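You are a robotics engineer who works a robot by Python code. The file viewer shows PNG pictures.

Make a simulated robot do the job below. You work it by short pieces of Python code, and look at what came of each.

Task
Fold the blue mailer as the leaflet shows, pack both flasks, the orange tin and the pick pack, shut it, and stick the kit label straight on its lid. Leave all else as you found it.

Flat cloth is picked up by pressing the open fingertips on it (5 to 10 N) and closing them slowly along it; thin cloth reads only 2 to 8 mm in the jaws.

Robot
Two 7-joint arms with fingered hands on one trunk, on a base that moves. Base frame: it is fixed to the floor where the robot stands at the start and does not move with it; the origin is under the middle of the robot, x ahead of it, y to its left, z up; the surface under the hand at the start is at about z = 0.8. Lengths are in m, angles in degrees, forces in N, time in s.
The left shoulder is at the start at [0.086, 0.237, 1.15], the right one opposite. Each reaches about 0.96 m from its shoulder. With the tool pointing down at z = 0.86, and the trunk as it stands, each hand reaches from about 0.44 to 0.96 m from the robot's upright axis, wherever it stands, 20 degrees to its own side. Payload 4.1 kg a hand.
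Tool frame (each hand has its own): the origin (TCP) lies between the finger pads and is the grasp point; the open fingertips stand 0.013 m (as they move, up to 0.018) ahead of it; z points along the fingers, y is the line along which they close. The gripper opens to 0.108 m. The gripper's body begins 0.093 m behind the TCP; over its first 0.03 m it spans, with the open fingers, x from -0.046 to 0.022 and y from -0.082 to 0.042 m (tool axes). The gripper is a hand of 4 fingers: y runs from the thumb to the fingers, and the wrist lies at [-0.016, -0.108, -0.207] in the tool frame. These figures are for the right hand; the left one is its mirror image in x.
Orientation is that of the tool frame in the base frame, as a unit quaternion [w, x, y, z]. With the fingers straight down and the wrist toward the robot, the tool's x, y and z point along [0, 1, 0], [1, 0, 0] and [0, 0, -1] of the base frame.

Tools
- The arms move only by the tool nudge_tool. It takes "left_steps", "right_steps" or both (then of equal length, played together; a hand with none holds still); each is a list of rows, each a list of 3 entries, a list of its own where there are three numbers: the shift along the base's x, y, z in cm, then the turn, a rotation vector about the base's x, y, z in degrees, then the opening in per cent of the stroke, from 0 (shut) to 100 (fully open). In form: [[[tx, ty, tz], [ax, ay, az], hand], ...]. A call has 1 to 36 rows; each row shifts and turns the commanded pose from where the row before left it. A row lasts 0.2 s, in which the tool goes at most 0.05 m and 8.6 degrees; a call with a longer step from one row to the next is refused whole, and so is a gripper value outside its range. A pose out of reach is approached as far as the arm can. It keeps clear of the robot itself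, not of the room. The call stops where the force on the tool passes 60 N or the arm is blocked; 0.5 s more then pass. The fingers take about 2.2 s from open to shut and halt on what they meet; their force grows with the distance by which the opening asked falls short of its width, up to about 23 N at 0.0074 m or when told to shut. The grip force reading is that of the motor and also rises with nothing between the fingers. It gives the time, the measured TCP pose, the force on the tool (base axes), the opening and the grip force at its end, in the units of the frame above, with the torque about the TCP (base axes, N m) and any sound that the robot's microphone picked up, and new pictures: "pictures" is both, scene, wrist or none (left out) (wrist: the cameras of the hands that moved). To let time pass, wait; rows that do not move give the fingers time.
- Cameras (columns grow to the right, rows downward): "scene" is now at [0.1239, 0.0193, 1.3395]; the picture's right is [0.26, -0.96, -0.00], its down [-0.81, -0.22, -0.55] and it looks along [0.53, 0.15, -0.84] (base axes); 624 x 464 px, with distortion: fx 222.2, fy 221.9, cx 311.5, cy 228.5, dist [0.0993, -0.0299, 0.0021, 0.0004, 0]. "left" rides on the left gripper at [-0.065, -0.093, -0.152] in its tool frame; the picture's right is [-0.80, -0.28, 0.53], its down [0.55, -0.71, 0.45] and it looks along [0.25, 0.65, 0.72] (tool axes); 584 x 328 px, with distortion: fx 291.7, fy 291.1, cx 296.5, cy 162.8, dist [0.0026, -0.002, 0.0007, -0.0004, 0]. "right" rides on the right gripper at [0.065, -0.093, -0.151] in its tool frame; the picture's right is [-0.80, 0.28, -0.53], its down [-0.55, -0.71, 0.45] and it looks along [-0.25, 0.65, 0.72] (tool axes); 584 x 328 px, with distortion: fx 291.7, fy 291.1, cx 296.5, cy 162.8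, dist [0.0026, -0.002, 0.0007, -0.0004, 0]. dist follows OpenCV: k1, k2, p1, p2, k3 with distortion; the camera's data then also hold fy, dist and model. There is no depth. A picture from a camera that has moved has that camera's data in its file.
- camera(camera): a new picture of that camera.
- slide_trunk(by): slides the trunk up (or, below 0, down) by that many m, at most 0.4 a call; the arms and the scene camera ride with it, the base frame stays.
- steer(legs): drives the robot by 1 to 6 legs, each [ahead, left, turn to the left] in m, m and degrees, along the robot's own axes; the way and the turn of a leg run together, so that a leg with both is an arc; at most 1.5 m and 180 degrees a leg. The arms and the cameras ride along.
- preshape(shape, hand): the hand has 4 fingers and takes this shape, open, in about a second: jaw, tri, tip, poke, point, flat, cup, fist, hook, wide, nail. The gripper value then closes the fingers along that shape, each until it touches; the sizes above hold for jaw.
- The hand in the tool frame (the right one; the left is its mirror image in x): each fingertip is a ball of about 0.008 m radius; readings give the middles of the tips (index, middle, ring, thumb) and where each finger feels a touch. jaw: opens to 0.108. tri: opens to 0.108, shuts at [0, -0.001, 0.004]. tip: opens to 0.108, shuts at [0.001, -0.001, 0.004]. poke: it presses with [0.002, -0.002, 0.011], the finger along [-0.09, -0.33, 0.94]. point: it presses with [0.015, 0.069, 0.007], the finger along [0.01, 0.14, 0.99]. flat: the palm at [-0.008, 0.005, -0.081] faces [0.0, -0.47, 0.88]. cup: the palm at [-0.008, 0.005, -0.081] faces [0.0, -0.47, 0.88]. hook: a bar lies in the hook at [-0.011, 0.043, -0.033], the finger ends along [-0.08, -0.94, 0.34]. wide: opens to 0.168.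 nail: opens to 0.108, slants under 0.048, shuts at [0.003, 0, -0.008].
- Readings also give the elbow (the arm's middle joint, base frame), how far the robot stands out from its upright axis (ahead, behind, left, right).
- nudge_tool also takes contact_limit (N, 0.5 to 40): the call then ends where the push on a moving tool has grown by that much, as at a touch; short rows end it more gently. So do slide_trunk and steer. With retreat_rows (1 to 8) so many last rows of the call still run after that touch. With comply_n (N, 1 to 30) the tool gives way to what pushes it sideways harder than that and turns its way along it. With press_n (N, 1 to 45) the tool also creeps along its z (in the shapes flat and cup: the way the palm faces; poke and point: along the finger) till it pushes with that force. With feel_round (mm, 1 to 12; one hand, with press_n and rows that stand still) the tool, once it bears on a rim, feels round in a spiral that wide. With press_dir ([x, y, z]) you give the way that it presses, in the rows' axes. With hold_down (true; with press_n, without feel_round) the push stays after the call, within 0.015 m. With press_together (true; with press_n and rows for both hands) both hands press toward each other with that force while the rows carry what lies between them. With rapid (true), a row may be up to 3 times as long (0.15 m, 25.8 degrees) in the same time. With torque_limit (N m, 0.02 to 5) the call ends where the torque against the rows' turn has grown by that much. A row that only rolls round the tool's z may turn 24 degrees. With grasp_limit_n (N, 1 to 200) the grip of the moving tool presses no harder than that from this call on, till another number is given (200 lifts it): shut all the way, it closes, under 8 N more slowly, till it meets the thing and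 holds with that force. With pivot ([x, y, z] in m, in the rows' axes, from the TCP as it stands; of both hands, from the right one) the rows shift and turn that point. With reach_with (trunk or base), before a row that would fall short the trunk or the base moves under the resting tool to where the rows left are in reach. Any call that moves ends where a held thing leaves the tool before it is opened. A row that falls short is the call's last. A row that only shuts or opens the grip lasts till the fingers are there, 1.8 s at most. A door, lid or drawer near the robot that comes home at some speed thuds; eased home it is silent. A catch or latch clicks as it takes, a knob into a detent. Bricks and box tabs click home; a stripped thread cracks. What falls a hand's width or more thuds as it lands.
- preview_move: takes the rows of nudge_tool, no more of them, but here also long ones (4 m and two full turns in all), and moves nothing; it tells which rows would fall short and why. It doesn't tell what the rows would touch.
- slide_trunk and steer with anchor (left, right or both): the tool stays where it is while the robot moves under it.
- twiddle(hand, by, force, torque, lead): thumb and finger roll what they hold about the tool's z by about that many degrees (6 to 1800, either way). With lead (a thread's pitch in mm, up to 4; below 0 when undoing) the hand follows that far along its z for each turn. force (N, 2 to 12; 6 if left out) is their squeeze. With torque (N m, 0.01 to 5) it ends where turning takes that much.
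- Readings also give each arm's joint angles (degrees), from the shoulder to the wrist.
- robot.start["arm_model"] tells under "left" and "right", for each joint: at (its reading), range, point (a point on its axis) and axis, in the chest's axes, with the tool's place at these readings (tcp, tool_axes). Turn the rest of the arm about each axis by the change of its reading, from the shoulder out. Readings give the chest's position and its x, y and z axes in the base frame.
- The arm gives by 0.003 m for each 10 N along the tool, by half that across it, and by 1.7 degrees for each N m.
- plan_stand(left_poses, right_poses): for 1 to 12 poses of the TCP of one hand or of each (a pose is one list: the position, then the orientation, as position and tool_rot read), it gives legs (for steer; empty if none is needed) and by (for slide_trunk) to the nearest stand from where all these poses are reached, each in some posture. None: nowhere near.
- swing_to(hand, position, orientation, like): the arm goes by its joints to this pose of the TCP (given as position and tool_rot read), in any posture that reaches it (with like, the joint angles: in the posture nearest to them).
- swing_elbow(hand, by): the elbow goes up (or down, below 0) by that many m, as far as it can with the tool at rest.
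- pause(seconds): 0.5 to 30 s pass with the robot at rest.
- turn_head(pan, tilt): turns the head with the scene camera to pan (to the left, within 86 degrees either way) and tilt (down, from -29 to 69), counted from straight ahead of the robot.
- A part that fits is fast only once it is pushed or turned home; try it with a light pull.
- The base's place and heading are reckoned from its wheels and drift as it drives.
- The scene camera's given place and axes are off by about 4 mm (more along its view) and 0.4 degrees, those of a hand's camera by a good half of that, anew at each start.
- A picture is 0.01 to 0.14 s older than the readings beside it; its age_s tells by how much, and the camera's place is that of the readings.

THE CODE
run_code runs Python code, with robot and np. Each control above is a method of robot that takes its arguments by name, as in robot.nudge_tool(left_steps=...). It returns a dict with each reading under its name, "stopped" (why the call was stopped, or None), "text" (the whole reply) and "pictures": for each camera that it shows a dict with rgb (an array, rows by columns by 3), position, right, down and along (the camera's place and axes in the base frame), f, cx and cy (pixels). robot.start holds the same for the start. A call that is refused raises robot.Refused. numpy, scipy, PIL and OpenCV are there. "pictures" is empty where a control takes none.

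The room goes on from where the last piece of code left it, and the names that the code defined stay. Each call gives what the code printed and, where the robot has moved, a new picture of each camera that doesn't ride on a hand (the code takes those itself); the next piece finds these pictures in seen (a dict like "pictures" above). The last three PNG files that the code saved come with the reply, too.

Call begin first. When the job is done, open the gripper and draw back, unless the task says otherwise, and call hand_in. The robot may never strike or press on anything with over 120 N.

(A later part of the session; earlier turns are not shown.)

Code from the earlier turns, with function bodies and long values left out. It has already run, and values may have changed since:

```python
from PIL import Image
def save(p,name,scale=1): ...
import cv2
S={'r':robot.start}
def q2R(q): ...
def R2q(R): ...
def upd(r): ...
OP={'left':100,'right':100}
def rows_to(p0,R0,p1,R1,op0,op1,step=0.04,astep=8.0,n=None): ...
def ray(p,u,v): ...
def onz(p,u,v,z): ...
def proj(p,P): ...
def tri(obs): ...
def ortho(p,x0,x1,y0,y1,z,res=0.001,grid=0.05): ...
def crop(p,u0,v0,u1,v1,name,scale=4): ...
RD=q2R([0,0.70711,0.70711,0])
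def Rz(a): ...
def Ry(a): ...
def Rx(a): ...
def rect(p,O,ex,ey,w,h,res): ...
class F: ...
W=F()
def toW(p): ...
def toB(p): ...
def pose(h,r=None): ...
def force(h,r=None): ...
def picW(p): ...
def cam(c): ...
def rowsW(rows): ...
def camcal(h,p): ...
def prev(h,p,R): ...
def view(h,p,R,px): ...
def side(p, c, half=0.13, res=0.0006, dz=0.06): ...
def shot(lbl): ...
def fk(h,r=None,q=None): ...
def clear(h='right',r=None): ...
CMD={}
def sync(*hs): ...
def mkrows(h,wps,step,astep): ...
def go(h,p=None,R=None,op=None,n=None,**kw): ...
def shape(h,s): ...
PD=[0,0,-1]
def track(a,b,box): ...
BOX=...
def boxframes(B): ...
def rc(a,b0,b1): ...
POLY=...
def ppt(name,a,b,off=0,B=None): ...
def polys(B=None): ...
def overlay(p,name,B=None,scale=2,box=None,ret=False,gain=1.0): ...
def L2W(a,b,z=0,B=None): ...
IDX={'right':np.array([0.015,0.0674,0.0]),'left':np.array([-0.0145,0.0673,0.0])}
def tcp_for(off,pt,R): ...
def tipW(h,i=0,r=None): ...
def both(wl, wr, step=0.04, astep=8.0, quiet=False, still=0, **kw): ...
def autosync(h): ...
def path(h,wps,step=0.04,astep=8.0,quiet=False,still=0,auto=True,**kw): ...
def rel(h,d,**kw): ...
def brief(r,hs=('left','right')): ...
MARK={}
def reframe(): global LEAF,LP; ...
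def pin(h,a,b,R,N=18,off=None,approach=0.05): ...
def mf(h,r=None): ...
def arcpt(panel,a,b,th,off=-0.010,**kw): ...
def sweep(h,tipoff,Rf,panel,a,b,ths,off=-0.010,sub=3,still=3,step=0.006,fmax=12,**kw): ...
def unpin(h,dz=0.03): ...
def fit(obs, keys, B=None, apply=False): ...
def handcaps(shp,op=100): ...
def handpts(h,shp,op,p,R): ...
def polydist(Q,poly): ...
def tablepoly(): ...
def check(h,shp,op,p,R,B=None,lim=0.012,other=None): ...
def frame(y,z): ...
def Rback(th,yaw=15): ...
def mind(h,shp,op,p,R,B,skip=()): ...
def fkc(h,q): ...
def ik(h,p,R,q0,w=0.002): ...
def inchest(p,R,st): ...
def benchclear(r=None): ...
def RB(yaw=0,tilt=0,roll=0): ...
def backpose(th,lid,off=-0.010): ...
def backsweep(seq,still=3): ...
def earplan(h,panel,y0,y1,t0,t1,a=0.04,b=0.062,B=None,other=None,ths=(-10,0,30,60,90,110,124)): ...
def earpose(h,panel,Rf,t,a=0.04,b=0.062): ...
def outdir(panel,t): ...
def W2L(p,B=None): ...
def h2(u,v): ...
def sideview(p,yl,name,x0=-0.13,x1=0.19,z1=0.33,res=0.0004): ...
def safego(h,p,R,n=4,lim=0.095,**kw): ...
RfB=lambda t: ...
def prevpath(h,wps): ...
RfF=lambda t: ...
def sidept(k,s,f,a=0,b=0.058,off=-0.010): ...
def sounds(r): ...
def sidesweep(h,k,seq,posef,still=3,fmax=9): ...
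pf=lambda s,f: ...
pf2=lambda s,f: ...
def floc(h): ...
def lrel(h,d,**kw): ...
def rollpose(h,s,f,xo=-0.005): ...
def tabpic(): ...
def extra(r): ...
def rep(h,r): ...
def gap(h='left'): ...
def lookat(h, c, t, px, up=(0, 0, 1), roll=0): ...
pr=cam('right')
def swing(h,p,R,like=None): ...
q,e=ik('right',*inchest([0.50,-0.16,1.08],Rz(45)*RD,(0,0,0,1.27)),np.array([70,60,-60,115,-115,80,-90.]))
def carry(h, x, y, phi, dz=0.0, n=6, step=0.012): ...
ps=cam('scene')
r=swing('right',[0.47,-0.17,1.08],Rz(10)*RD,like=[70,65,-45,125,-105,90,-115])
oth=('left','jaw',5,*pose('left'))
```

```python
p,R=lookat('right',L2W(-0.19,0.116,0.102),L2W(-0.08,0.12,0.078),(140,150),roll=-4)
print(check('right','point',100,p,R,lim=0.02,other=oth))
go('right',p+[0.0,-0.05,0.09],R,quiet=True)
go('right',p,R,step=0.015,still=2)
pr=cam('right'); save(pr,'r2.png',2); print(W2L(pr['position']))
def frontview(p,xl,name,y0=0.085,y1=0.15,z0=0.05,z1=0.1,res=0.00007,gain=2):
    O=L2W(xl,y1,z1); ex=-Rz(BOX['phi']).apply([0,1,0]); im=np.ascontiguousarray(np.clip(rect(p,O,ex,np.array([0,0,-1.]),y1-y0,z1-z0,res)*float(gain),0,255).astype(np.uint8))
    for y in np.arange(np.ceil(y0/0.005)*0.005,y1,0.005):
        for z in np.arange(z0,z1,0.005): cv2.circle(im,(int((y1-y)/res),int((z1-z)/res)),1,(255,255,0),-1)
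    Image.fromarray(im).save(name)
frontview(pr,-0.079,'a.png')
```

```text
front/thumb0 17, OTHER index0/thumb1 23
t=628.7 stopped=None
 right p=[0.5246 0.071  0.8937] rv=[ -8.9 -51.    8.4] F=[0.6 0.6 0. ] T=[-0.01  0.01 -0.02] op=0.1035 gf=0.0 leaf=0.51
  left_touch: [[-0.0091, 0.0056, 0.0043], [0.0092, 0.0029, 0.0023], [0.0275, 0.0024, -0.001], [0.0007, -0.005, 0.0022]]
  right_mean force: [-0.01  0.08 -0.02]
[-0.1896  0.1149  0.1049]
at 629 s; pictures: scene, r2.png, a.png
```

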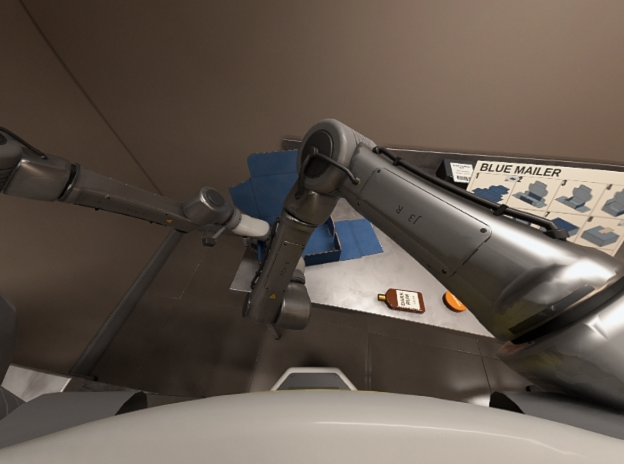

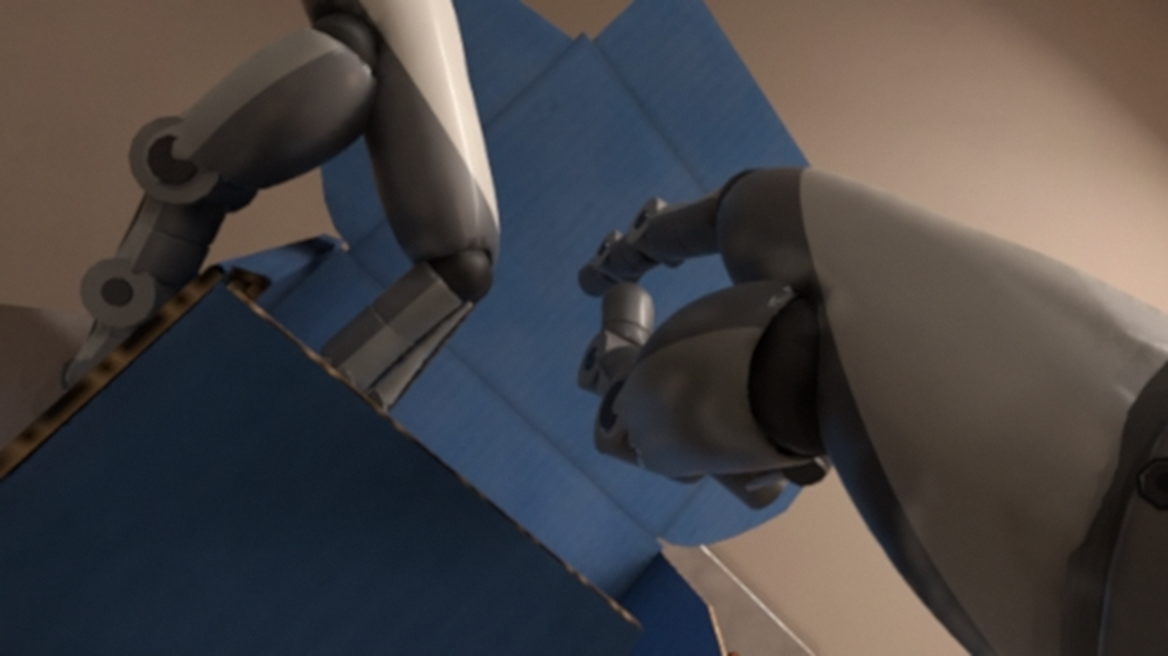

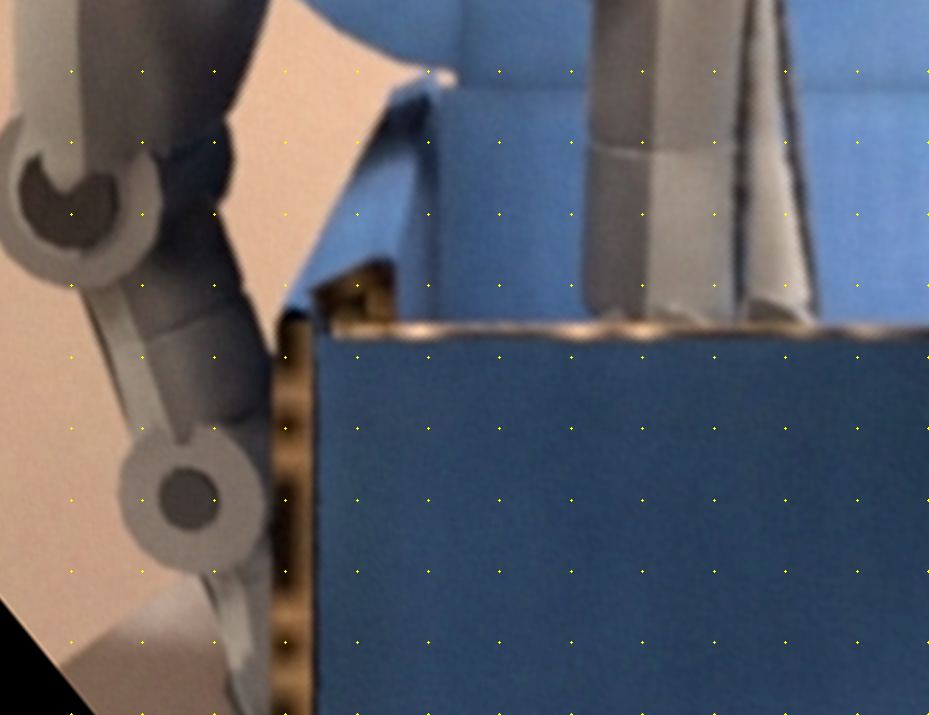

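```python
print('index pix',proj(pr,tipW('right')),gap())
VIEWP=(W2L(p),Rz(BOX['phi']).inv()*R)
go('right',p+[-0.01,-0.06,0.09],R,step=0.02,quiet=True)
go('right',tcp_for(IDX['right'],L2W(-0.07,0.0,0.17),RB(15,0)),RB(15,0),quiet=True)
BOX.update(y=BOX['y']+0.003)
r=carry('left',0.585,0.045,BOX['phi'])
r=lrel('left',[0,0,0.001],op=0,n=1,still=3,grasp_limit_n=5); rep('left',r); print(gap())
oth=('left','jaw',5,*pose('left'))
RN=RB(8,4); pn=tcp_for(IDX['right'],L2W(-0.060,0.1185,0.092),RN)
print(check('right','point',100,pn,RN,lim=0.012,other=oth),prevpath('right',[(pn+[0,0,0.03],RN),(pn,RN)]))
```

```text
index pix [[303.1718 141.5034]] [0.1142 0.1136 0.1141 0.1345]
t=634.6 stopped=None
 left p=[0.562  0.1645 0.8223] rv=[  1.3   1.6 -83.8] F=[-0.1  1.1 -0.4] T=[ 0.01  0.01 -0.03] op=0.0080 gf=13.8
  left_mean force: [-0.05  0.18 -0.76]
  left_touch: [[-0.0082, 0.0039, 0.0042], [0.0093, 0.0032, 0.0029], [0.027, 0.0025, -0.0015], [0.0002, -0.0057, 0.0018]]
p [-0.0032  0.121   0.0249] F [-0.2  0.2 -0.2] op 0.0087 gf 5.0   
[0.1112 0.1107 0.1106 0.1333]
pL/index2 4, iL/index2 5, sL/index2 6, efL/index2 10, OTHER palm/index1 27 every row is in reach
at 636 s; pictures: scene
```

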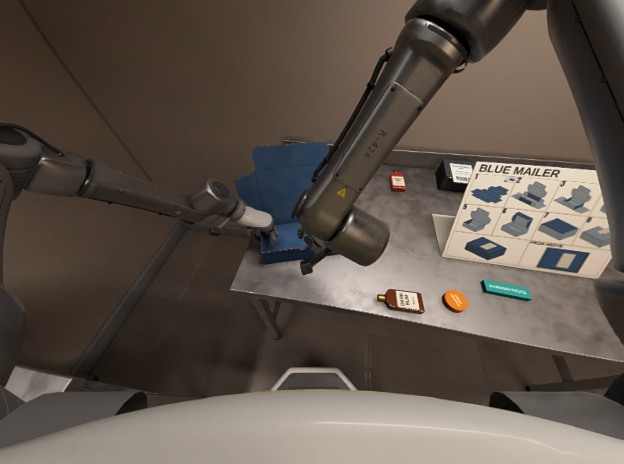

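```python
go('right',pn+[0,0,0.035],RN,quiet=True,step=0.025)
go('right',pn+[0,0,0.01],RN,quiet=True,still=2)
r=rel('right',[0,0,-0.02],step=0.002,contact_limit=2); print(W2L(tipW('right')))
pl=cam('left'); overlay(pl,'r1.png',gain=1.3,B=dict(BOX,pL=66,iL=114)); pr=cam('right'); overlay(pr,'r2.png',gain=1.3,B=dict(BOX,pL=66,iL=114))
crop(pl,270,50,400,170,'a.png',7)
```

```text
t=641.2 stopped=stopped in row 10 (right hand) (touch)
 right p=[0.4482 0.1179 0.892 ] rv=[-0.5  3.7 17.5] F=[-0.1  1.   0.9] T=[ 0.03 -0.04 -0.01] op=0.1035 gf=0.1 leaf=0.51
  left_touch: [[-0.0088, 0.0042, 0.0048], [0.0087, 0.0035, 0.0041], [0.0265, 0.0019, 0.0001], [0.0003, -0.0059, 0.003]]
  right_touch: [[0.0159, 0.0687, 0.0064], None, None, None]
[-0.0579  0.1184  0.0879]
at 641 s; pictures: scene, r1.png, r2.png, a.png
```

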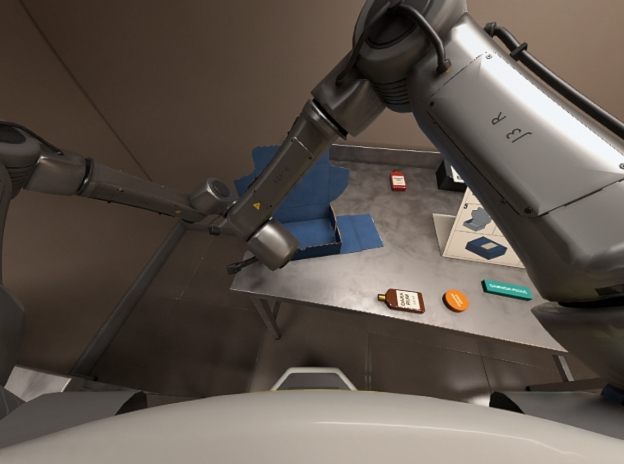

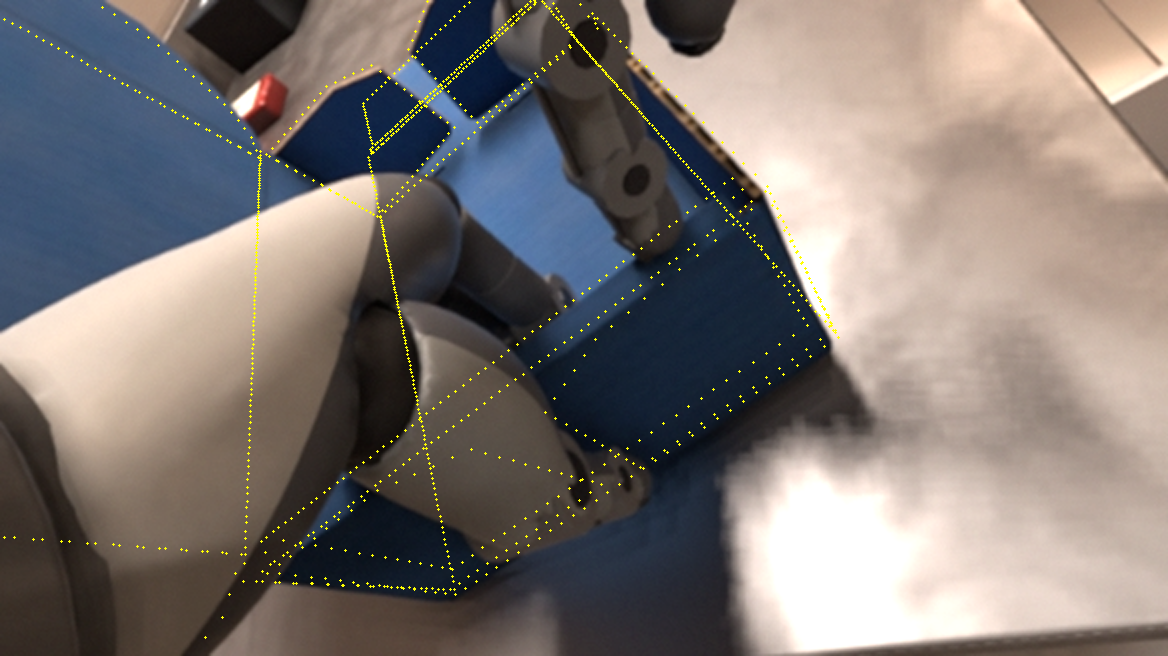

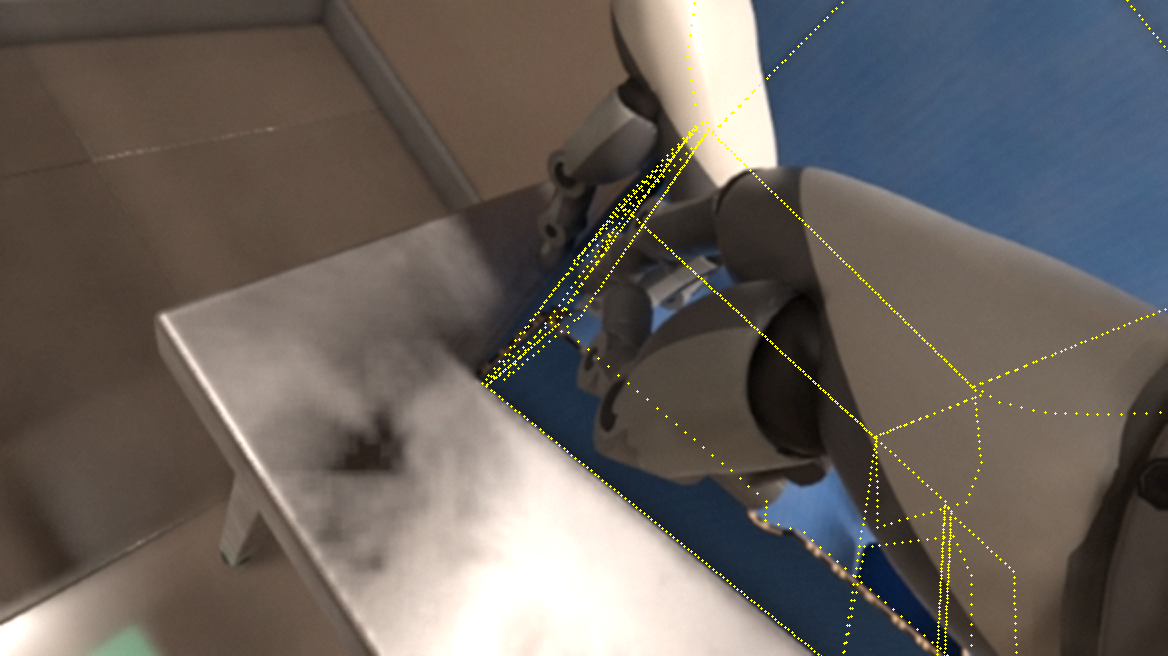

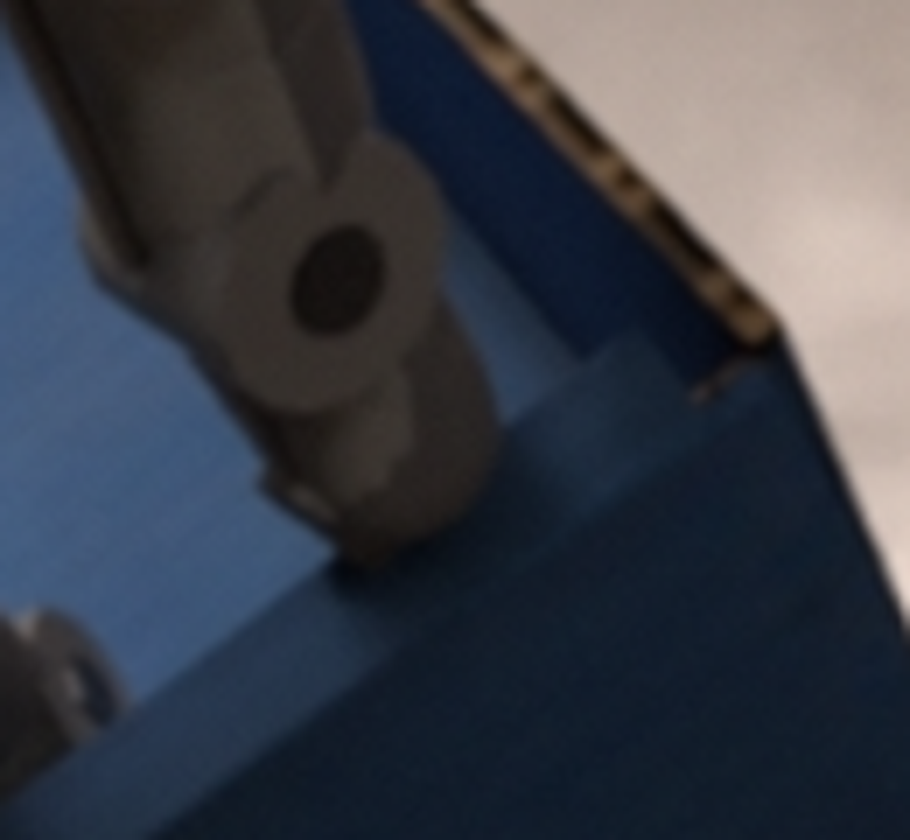

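```python
r=lrel('right',[0,0.001,0.002],n=1); r=rel('right',[0,0,-0.006],step=0.002,contact_limit=2,quiet=True)
def st(r):
    T=W2L(tipW('right',0,r)); print('t %.0f tip'%r['time'],T,'FR',np.round(floc('right'),1),'FL',np.round(floc('left'),1),'touch',(r.get('right_touch') or [None])[0],sounds(r) or '',extra(r) or '')
for N in(6,12,18,25):
    r=go('right',n=8,press_n=N,press_dir=PD,hold_down=True,quiet=True,auto=False); st(r)
    if abs(floc('right')[1])>7: break
pl=cam('left'); crop(pl,270,50,400,170,'a.png',7)
```

```text
t 645 tip [-0.0582  0.1196  0.087 ] FR [-1.  -0.3  4.6] FL [ 0.5  0.2 -1.5] touch [0.0136, 0.0717, 0.0053]  
t 648 tip [-0.0579  0.1193  0.0865] FR [-3.  -1.4 10.7] FL [ 1.4  0.4 -2.2] touch [0.014, 0.0714, 0.0059]  
t 650 tip [-0.0582  0.1193  0.0855] FR [-5.6 -2.4 15.8] FL [ 1.8  0.8 -2.8] touch [0.0137, 0.0726, 0.0047]  
t 652 tip [-0.0569  0.1216  0.0841] FR [-7.4 -2.9 23.3] FL [ 2.2  1.4 -2.7] touch [0.014, 0.0751, 0.0049] ['heard: click, click'] {'heard': 'click, click'}
at 652 s; pictures: scene, a.png
```

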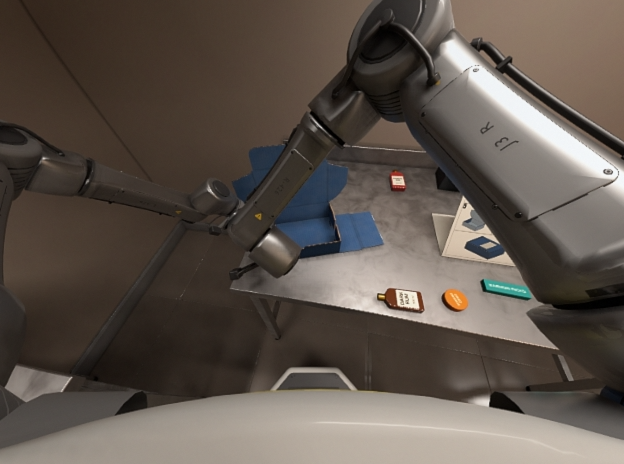

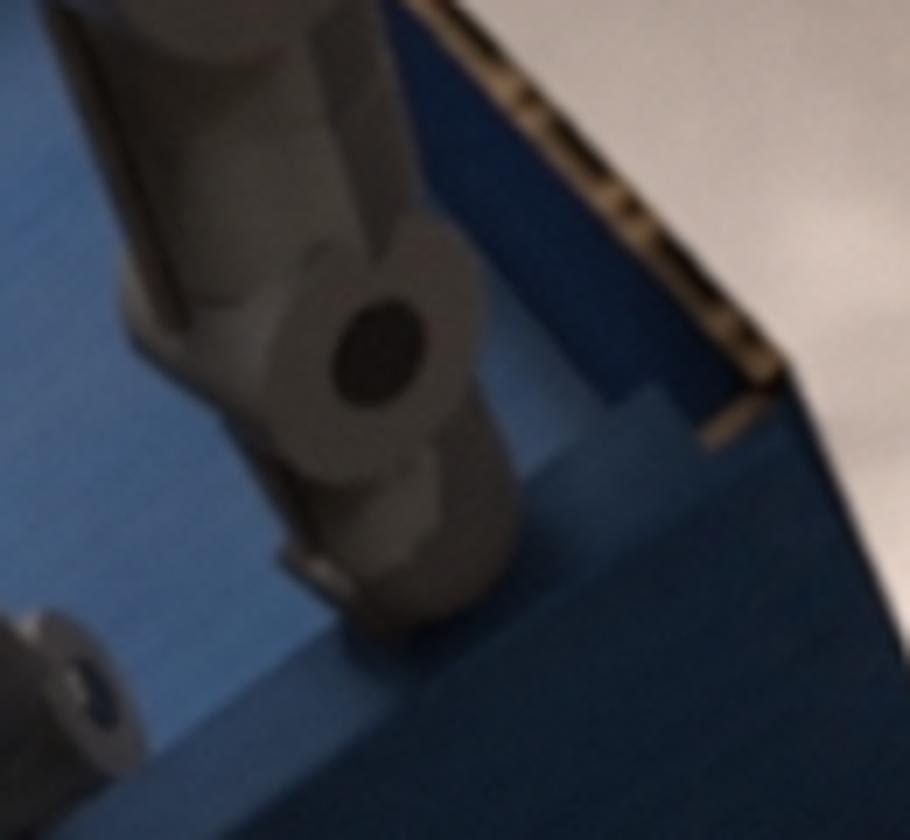

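```python
r=upd(robot.pause(seconds=30)); st(r)
r=upd(robot.pause(seconds=15)); st(r)
for N in(14,6,2):
    r=go('right',n=8,press_n=N,press_dir=PD,hold_down=(N>2),quiet=True,auto=False); st(r)
r=lrel('right',[0,0,0.03],step=0.008); sync('right')
for op in(12,18,40):
    r=lrel('left',[0,0,0],op=op,n=1,still=3); rep('left',r); print('   ',gap(),r.get('left_touch'))
go('right',tcp_for(IDX['right'],L2W(-0.05,0.03,0.14),RB(25,0)),RB(25,0),quiet=True)
go('right',tcp_for(IDX['right'],L2W(0.0,0.0,0.075),RB(60,0)),RB(60,0),quiet=True,still=2)
pr=cam('right'); overlay(pr,'r2.png',gain=1.5); crop(pr,140,20,340,150,'a.png',5)
```

```text
t 682 tip [-0.054   0.1202  0.0848] FR [-4.5 -2.8 24.3] FL [ 1.9  1.4 -1.2] touch [0.0128, 0.0742, 0.0041]  
t 697 tip [-0.0536  0.1205  0.0845] FR [-2.9 -2.6 24. ] FL [ 0.9  1.6 -0.6] touch [0.0131, 0.0727, 0.0053]  
t 699 tip [-0.0545  0.1218  0.0837] FR [ 0.8 -1.4 16.4] FL [-0.2  1.7  0. ] touch [0.014, 0.073, 0.0053]  
t 701 tip [-0.0595  0.1208  0.0846] FR [2.7 0.5 8.6] FL [-1.   1.   0.5] touch [0.0146, 0.0709, 0.0066]  
t 703 tip [-0.0608  0.1195  0.0837] FR [0.7 0.7 3.7] FL [-1.   0.7  0.4] touch [0.0165, 0.0682, 0.007]  
p [-0.0025  0.1206  0.0234] F [-0.2  0.1  0.2] op 0.0119 gf 0.1   
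    [0.1068 0.1061 0.1035 0.1376] None
p [-0.0025  0.1206  0.0234] F [-0.2  0.1  0.1] op 0.0180 gf 0.0   
    [0.1038 0.1035 0.1012 0.1383] None
p [-0.0025  0.1206  0.0234] F [ 0. -0. -0.] op 0.0435 gf 0.1   
    [0.0923 0.0908 0.0899 0.1492] None
at 712 s; pictures: scene, r2.png, a.png
```

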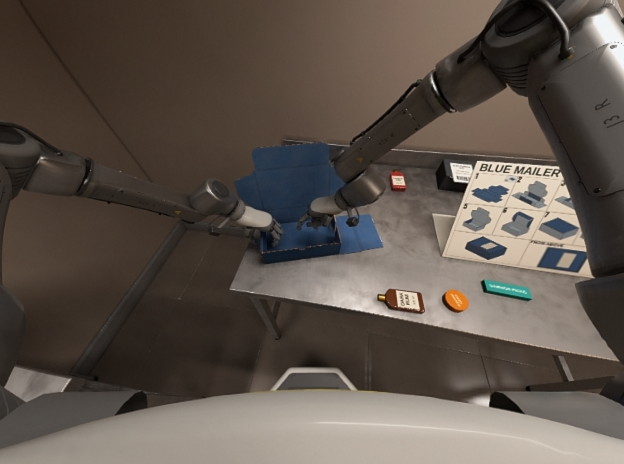

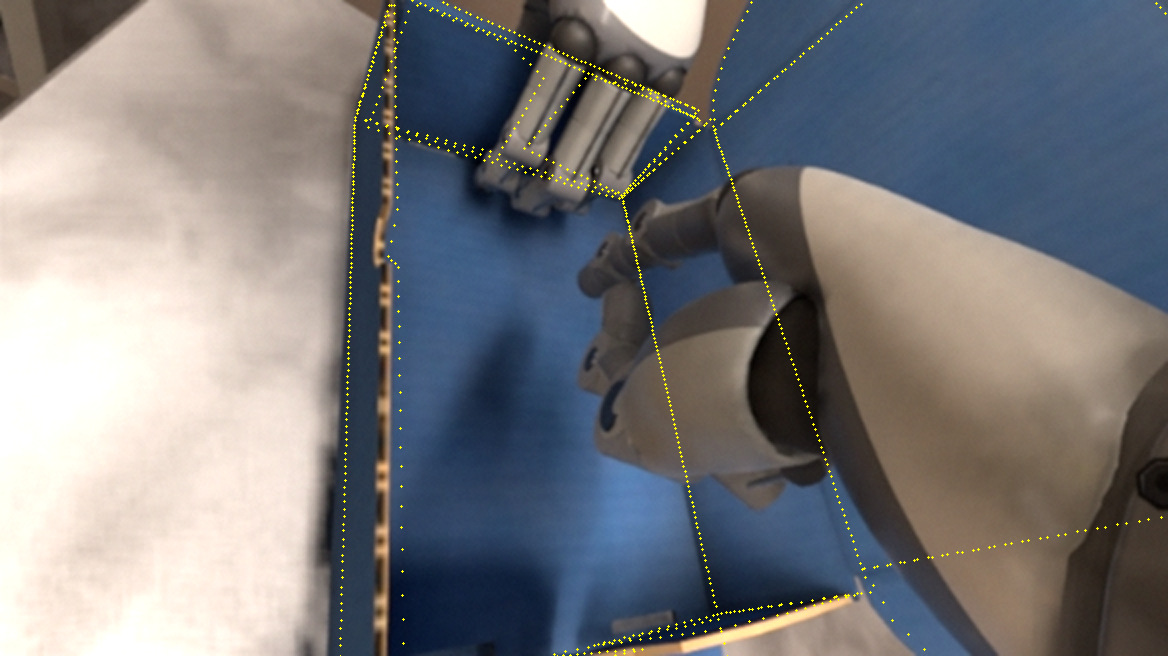

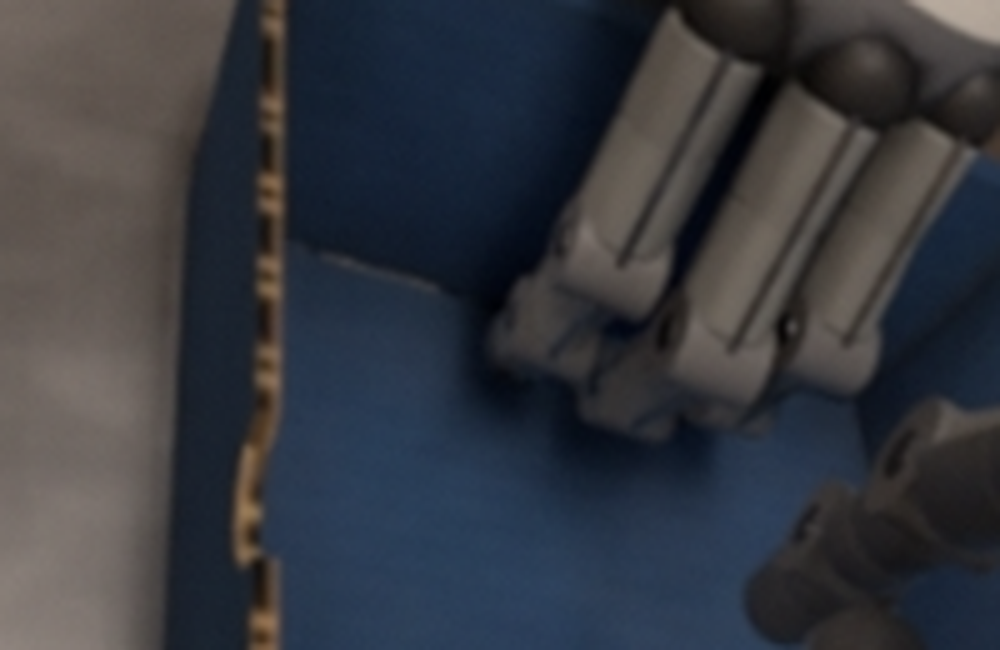

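```python
go('right',tcp_for(IDX['right'],L2W(-0.02,0.0,0.15),RB(45,0)),RB(45,0),quiet=True)
go('right',[0.45,-0.22,1.0],Rz(20)*RD,quiet=True,still=2)
pr=cam('right'); ps=cam('scene')
Image.fromarray(ortho(ps,0.25,0.8,-0.6,0.35,0.80,res=0.0008,grid=0.05)).save('a.png')
Image.fromarray(ortho(pr,0.25,0.8,-0.6,0.35,0.80,res=0.0008,grid=0.05)).save('b.png'); print(MARK)
```

```text
{'corner': array([0.403 , 0.2483, 0.8   ]), 'backleft': array([1.0873, 0.137 , 0.8   ]), 'frontright': array([ 0.2824, -0.4632,  0.8   ]), 'bench': array([0.2014, 0.5763, 0.8   ]), 'rum': array([ 0.3729, -0.2635,  0.82  ]), 'tin': array([ 0.3735, -0.4058,  0.82  ]), 'picks': array([ 0.4073, -0.5622,  0.82  ]), 'punch': array([ 0.8958, -0.3709,  0.82  ])}
at 715 s; pictures: scene, a.png, b.png
```

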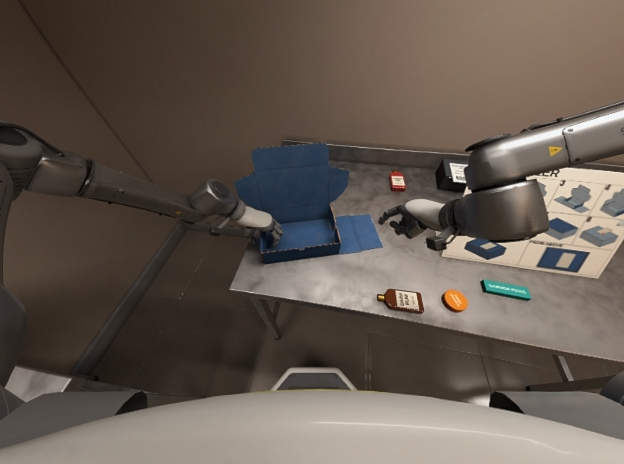

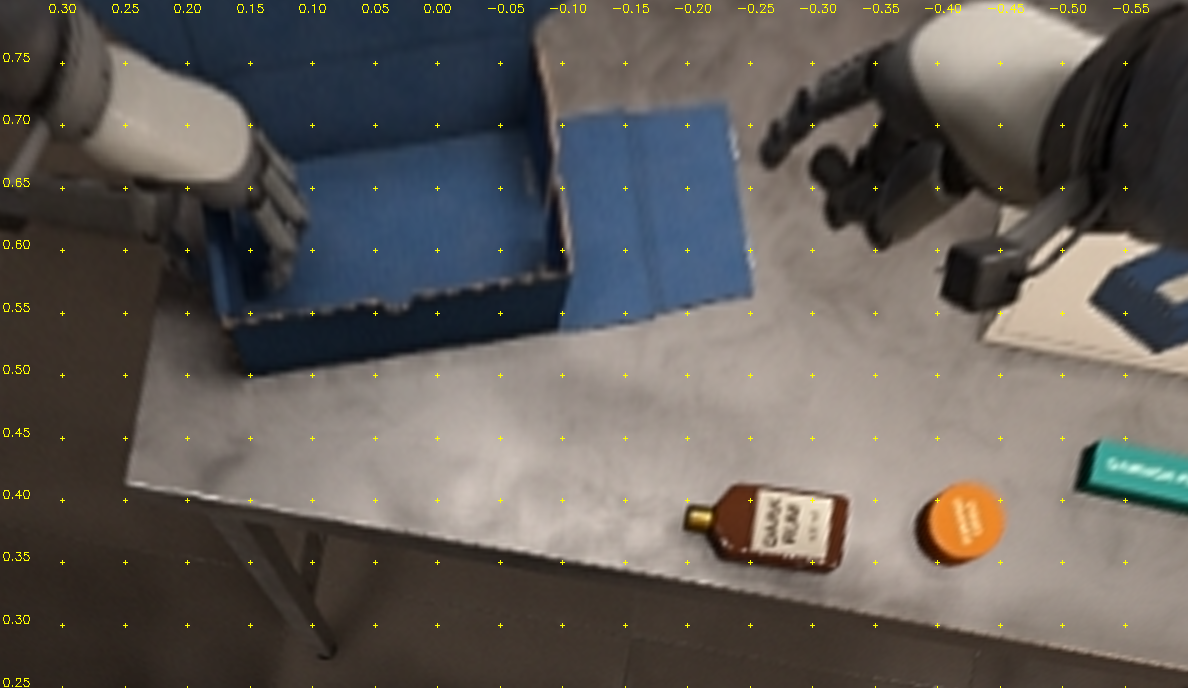

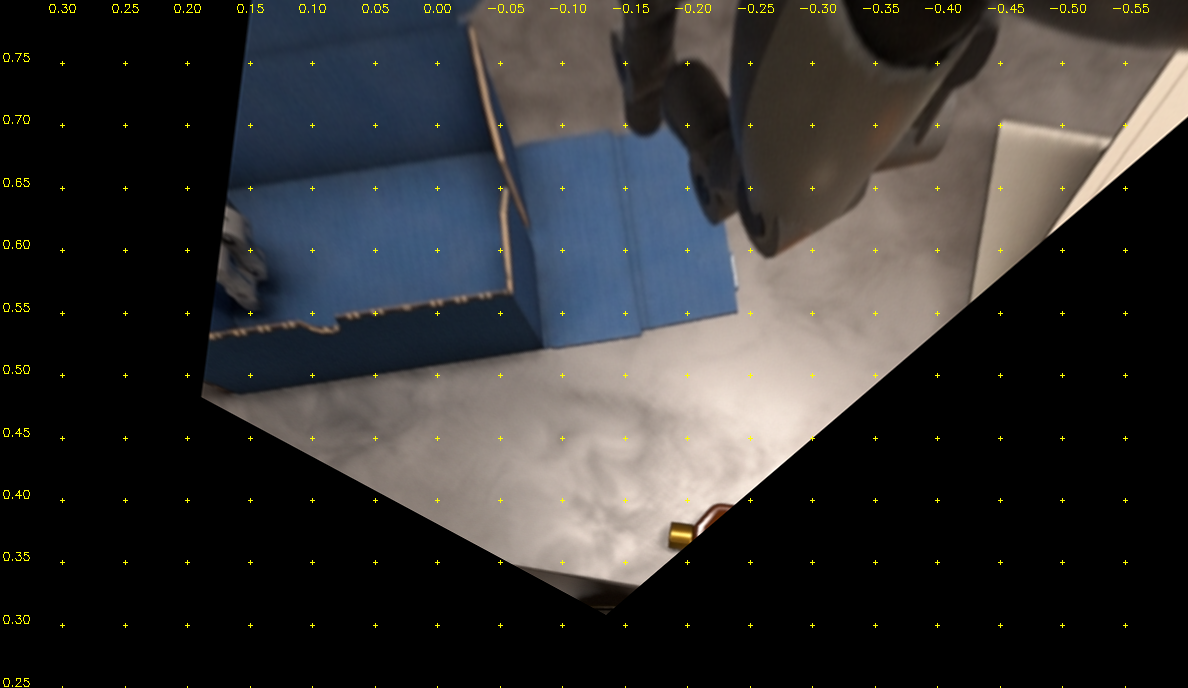

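```python
print(BOX); print(pose('left')); print(pose('right')); print(OP)
p=cam('scene'); overlay(p,'s.png')
```

```text
{'x': 0.585, 'y': 0.045, 'phi': 9.5, 'z': 0.802, 'front': 89, 'back': 83, 'lid': 0, 'tuck': 0, 'wL': 0, 'wR': 0, 'efL': 88, 'efR': 88, 'ebL': 87, 'ebR': 89, 'sL': 90, 'sR': 0, 'pL': 90, 'pR': 0, 'iL': 90, 'iR': 0}
(array([0.5627, 0.1633, 0.8245]), Rotation.from_matrix(array([[ 0.9943,  0.1062, -0.007 ],
                            [ 0.1064, -0.9938,  0.0324],
                            [-0.0036, -0.0329, -0.9995]])))
(array([ 0.4484, -0.2188,  0.9993]), Rotation.from_matrix(array([[-0.3356,  0.942 , -0.005 ],
                            [ 0.942 ,  0.3356,  0.0062],
                            [ 0.0075, -0.0027, -1.    ]])))
{'left': 40, 'right': 100}
at 715 s; pictures: s.png
```

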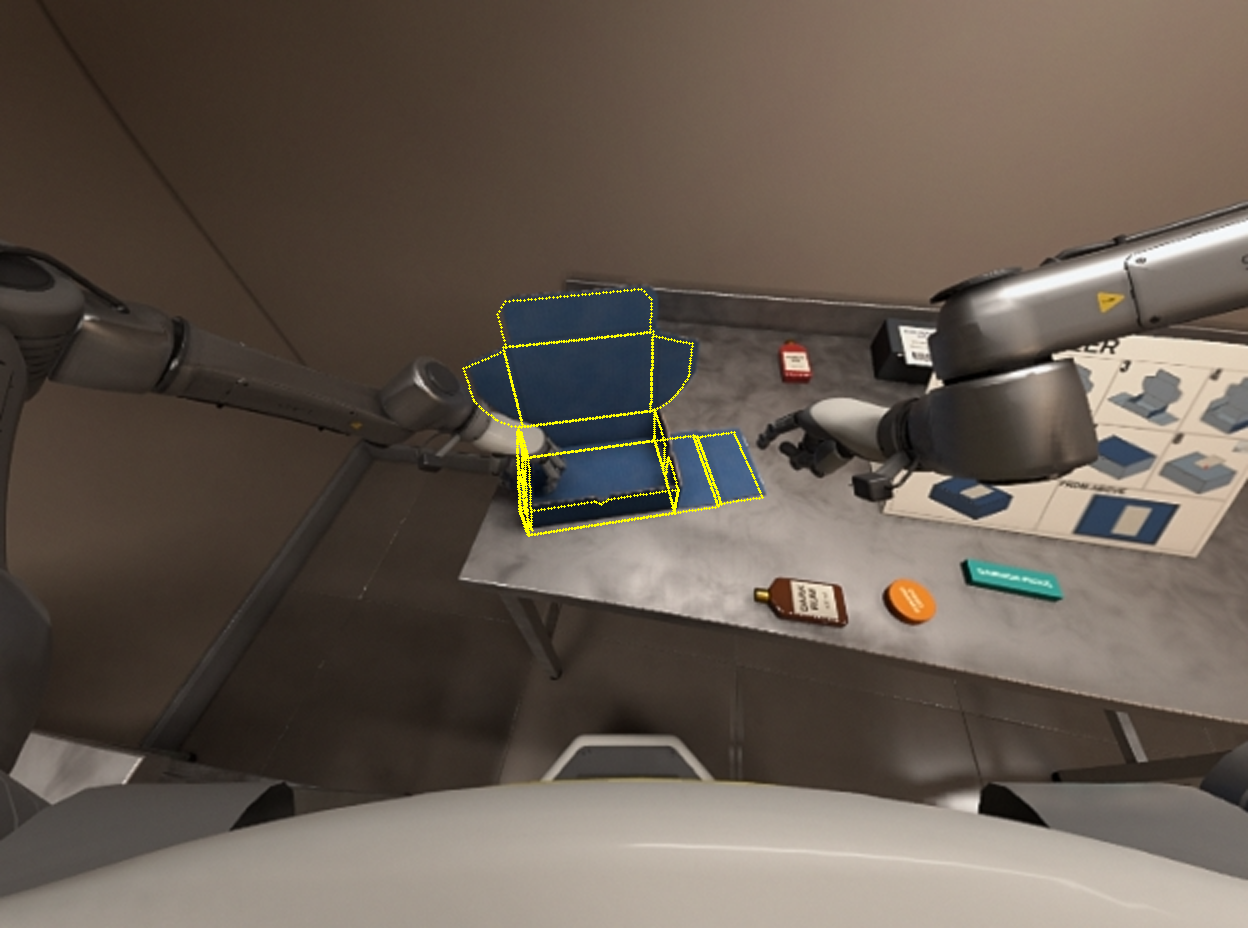

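```python
sync()
r=go('left',op=0,n=3,still=8,grasp_limit_n=14,auto=False); rep('left',r); print(gap())
def tabuv(P):
    e1=(MARK['backleft']-MARK['corner'])[:2]; e1/=np.linalg.norm(e1); e2=np.array([e1[1],-e1[0]])
    d=np.array(P)[:2]-MARK['corner'][:2]; return np.array([d@e1,d@e2])
for B in [dict(BOX,x=0.56,y=0.115,phi=5),dict(BOX,x=0.535,y=0.12,phi=-12),dict(BOX,x=0.508,y=0.119,phi=-29.6)]:
    print([np.round(tabuv(L2W(a,b,0,B=B)),3) for a,b in [(0,0),(-0.08,-0.28),(0.08,-0.28),(-0.08,0.124),(0.08,0.124)]])
print(tabuv([0.37,-0.187]))
```

```text
t=720.3 stopped=None
 left p=[0.5622 0.1631 0.8237] rv=[  1.2   1.7 -83.9] F=[-0.3 -0.6 -0.4] T=[-0.05 -0.02 -0.06] op=0.0039 gf=14.3
  left_mean force: [-0.15 -0.07  0.12]
  left_touch: [[-0.0085, 0.0022, 0.0036], [0.01, 0.0011, 0.0048], [0.0273, -0.0003, 0.0002], [0.0002, -0.0069, 0.0031]]
p [-0.003   0.1202  0.0237] F [-0.2 -0.   0.1] op 0.0039 gf 14.3   
[0.1136 0.1141 0.1133 0.1346]
[array([0.176, 0.106]), array([0.168, 0.397]), array([0.323, 0.358]), array([0.068, 0.006]), array([ 0.223, -0.034])]
[array([0.151, 0.105]), array([0.058, 0.381]), array([0.217, 0.389]), array([ 0.077, -0.022]), array([ 0.237, -0.015])]
[array([0.124, 0.111]), array([-0.048,  0.345]), array([0.102, 0.401]), array([ 0.093, -0.033]), array([0.243, 0.022])]
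[0.0373 0.4349]
at 720 s; pictures: scene
```

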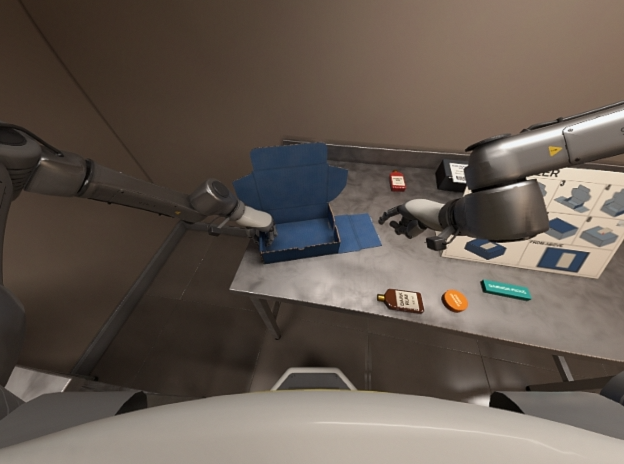

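```python
for t in [(0.56,0.115,5),(0.535,0.12,-12),(0.508,0.119,-29.6)]:
    r=carry('left',*t)
    if r is None or r['stopped']: break
    print(benchclear(), r['left_joint angles'])
p=cam('scene'); overlay(p,'s.png')
```

```text
t=723.6 stopped=None
 left p=[0.5475 0.2357 0.8247] rv=[  1.2   1.7 -88.2] F=[ 0.1  0.1 -0.8] T=[-0.05  0.01 -0.05] op=0.0034 gf=13.6
  left_mean force: [ 0.28 -0.49  0.21]
  left_touch: [[-0.0089, 0.0018, 0.0047], [0.0095, 0.0008, 0.0049], [0.0261, -0.0001, 0.0004], [0.0005, -0.0077, 0.0035]]
0.4483472904778144 [75.0, 62.5, -120.3, 91.4, -21.2, 26.5, 75.3]
t=725.7 stopped=None
 left p=[0.5586 0.2373 0.8234] rv=[   1.4    1.3 -105.4] F=[ 0.2  0.3 -1. ] T=[-0.    0.01  0.05] op=0.0032 gf=14.4
  left_mean force: [ 0.14  0.24 -0.1 ]
  left_touch: [[-0.0095, 0.0027, 0.0038], [0.0085, 0.0003, 0.0055], [0.0255, -0.0035, 0.0003], [0.0015, -0.0081, 0.0031]]
0.4659518828534716 [75.5, 58.3, -119.4, 82.5, -23.5, 41.3, 64.6]
t=727.8 stopped=None
 left p=[0.5662 0.2246 0.8239] rv=[   1.8    1.1 -122.7] F=[ 0.6 -0.8 -1.2] T=[-0.06  0.01  0.05] op=0.0036 gf=13.7
  left_mean force: [0.21 0.42 0.01]
  left_touch: [[-0.01, 0.0039, 0.0043], [0.0089, -0.0004, 0.0048], [0.0256, -0.0033, 0.0], [0.001, -0.0087, 0.0035]]
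0.49069372678793416 [77.0, 52.1, -119.5, 74.9, -26.9, 53.3, 55.4]
at 728 s; pictures: scene, s.png
```

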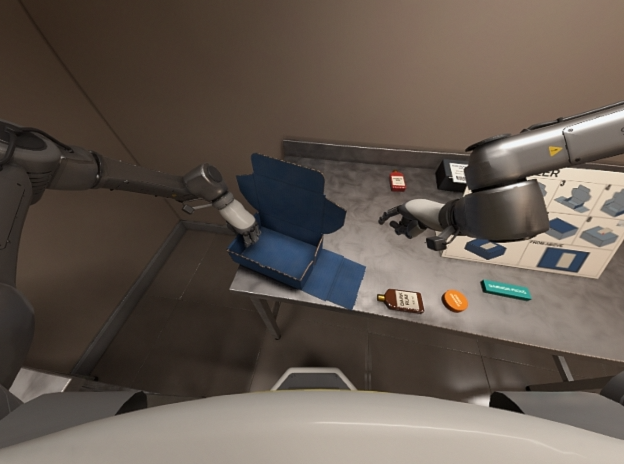

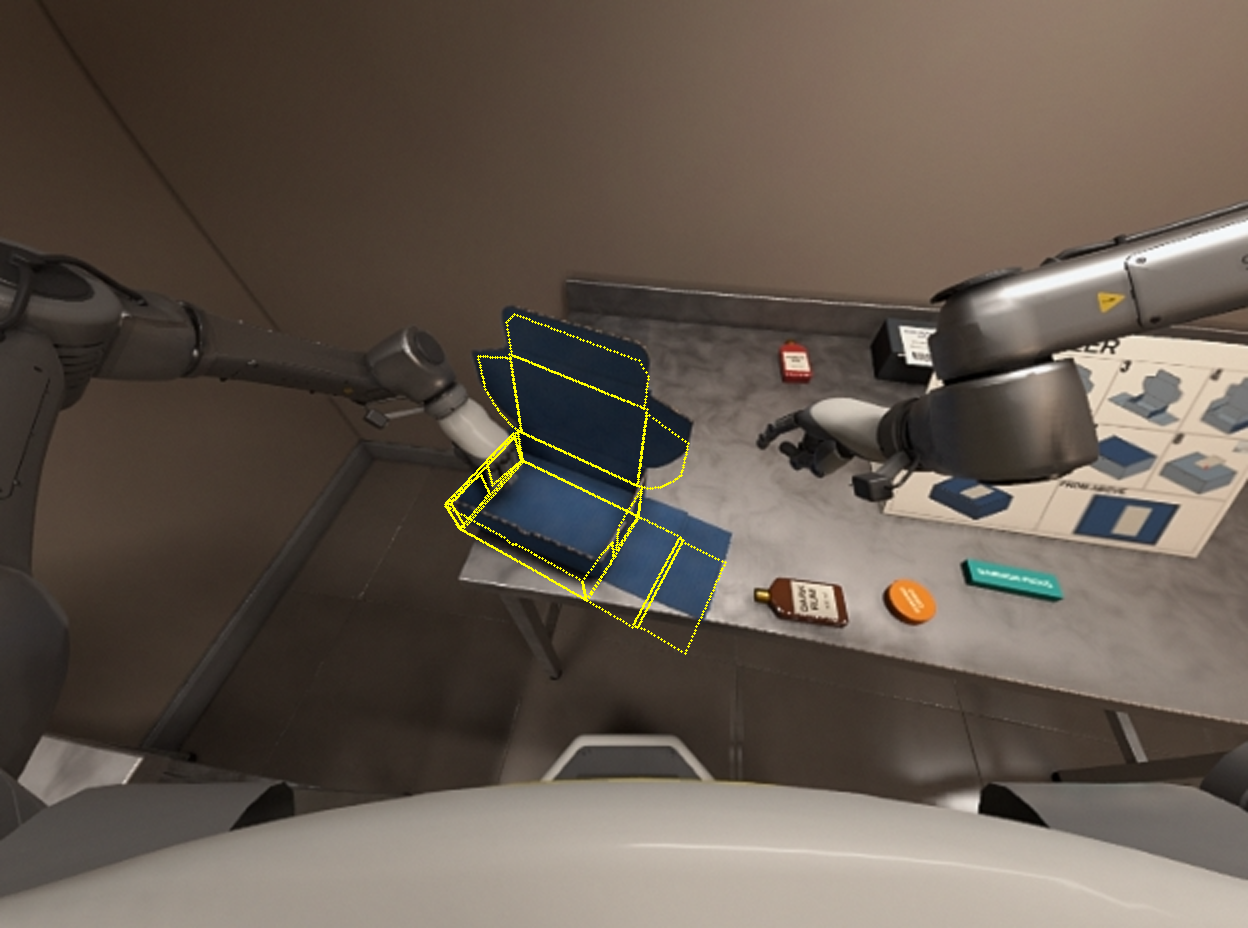

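```python
print(POLY['iR'])
o=fit([(p,(696,616),'iR',POLY['iR'][:,0].min() if hasattr(POLY['iR'],'shape') else -0.078,0.0715),(p,(732,534),'iR',0.078,0.0715),(p,(445,504),'sL',-0.081,0.076)],['x','y','phi'])
crop(p,210,140,390,330,'c.png',5)
```

```text
[(-0.076, 0), (0.076, 0), (0.076, 0.073), (-0.076, 0.073)]
{'x': 0.5259, 'y': 0.1149, 'phi': -22.8394} res mm [ 8.  10.2  5.8]
at 728 s; pictures: c.png
```

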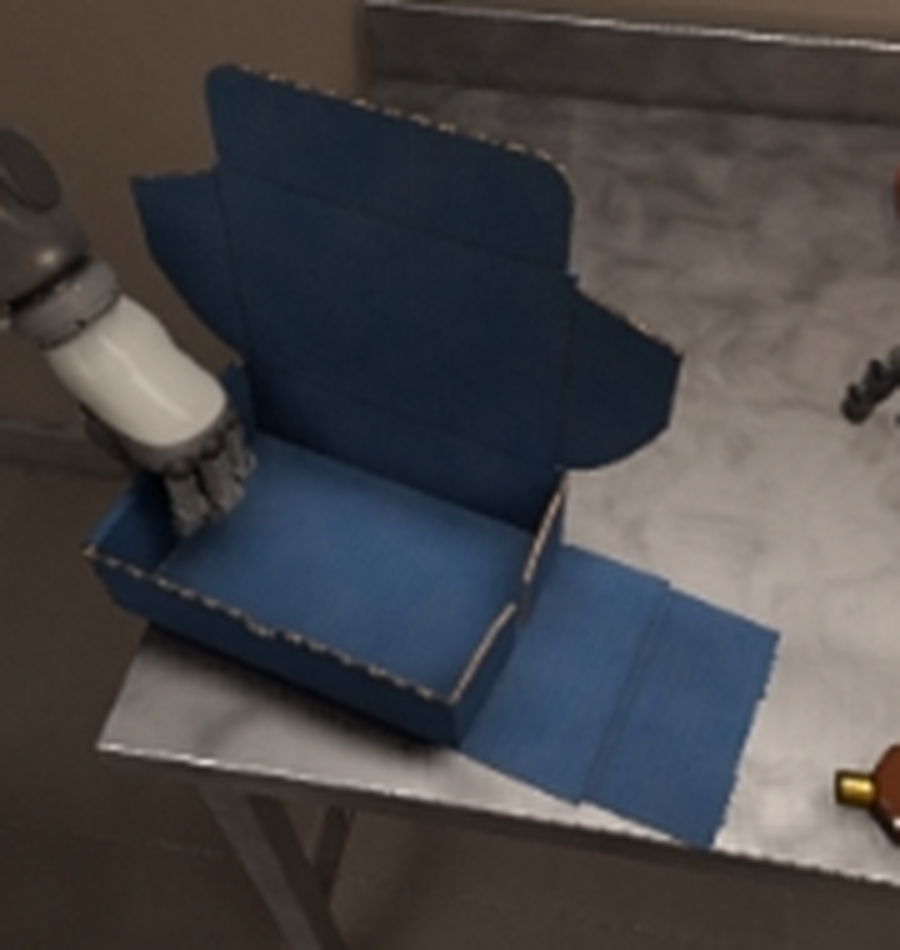

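```python
BOX.update(o)
r=carry('left',0.506,0.119,-30)
p=cam('scene'); overlay(p,'s.png',box=(200,130,440,350),scale=4)
```

```text
t=729.9 stopped=None
 left p=[0.5583 0.2236 0.8234] rv=[   1.9    1.2 -129.7] F=[-0.2 -0.8 -0.3] T=[-0.03  0.03  0.06] op=0.0036 gf=14.2
  left_mean force: [ 0.36 -0.06  0.01]
  left_touch: [[-0.0101, 0.0025, 0.0039], [0.0084, -0.0001, 0.0048], [0.0264, -0.0031, -0.0001], [0.001, -0.0081, 0.0032]]
at 730 s; pictures: scene, s.png
```

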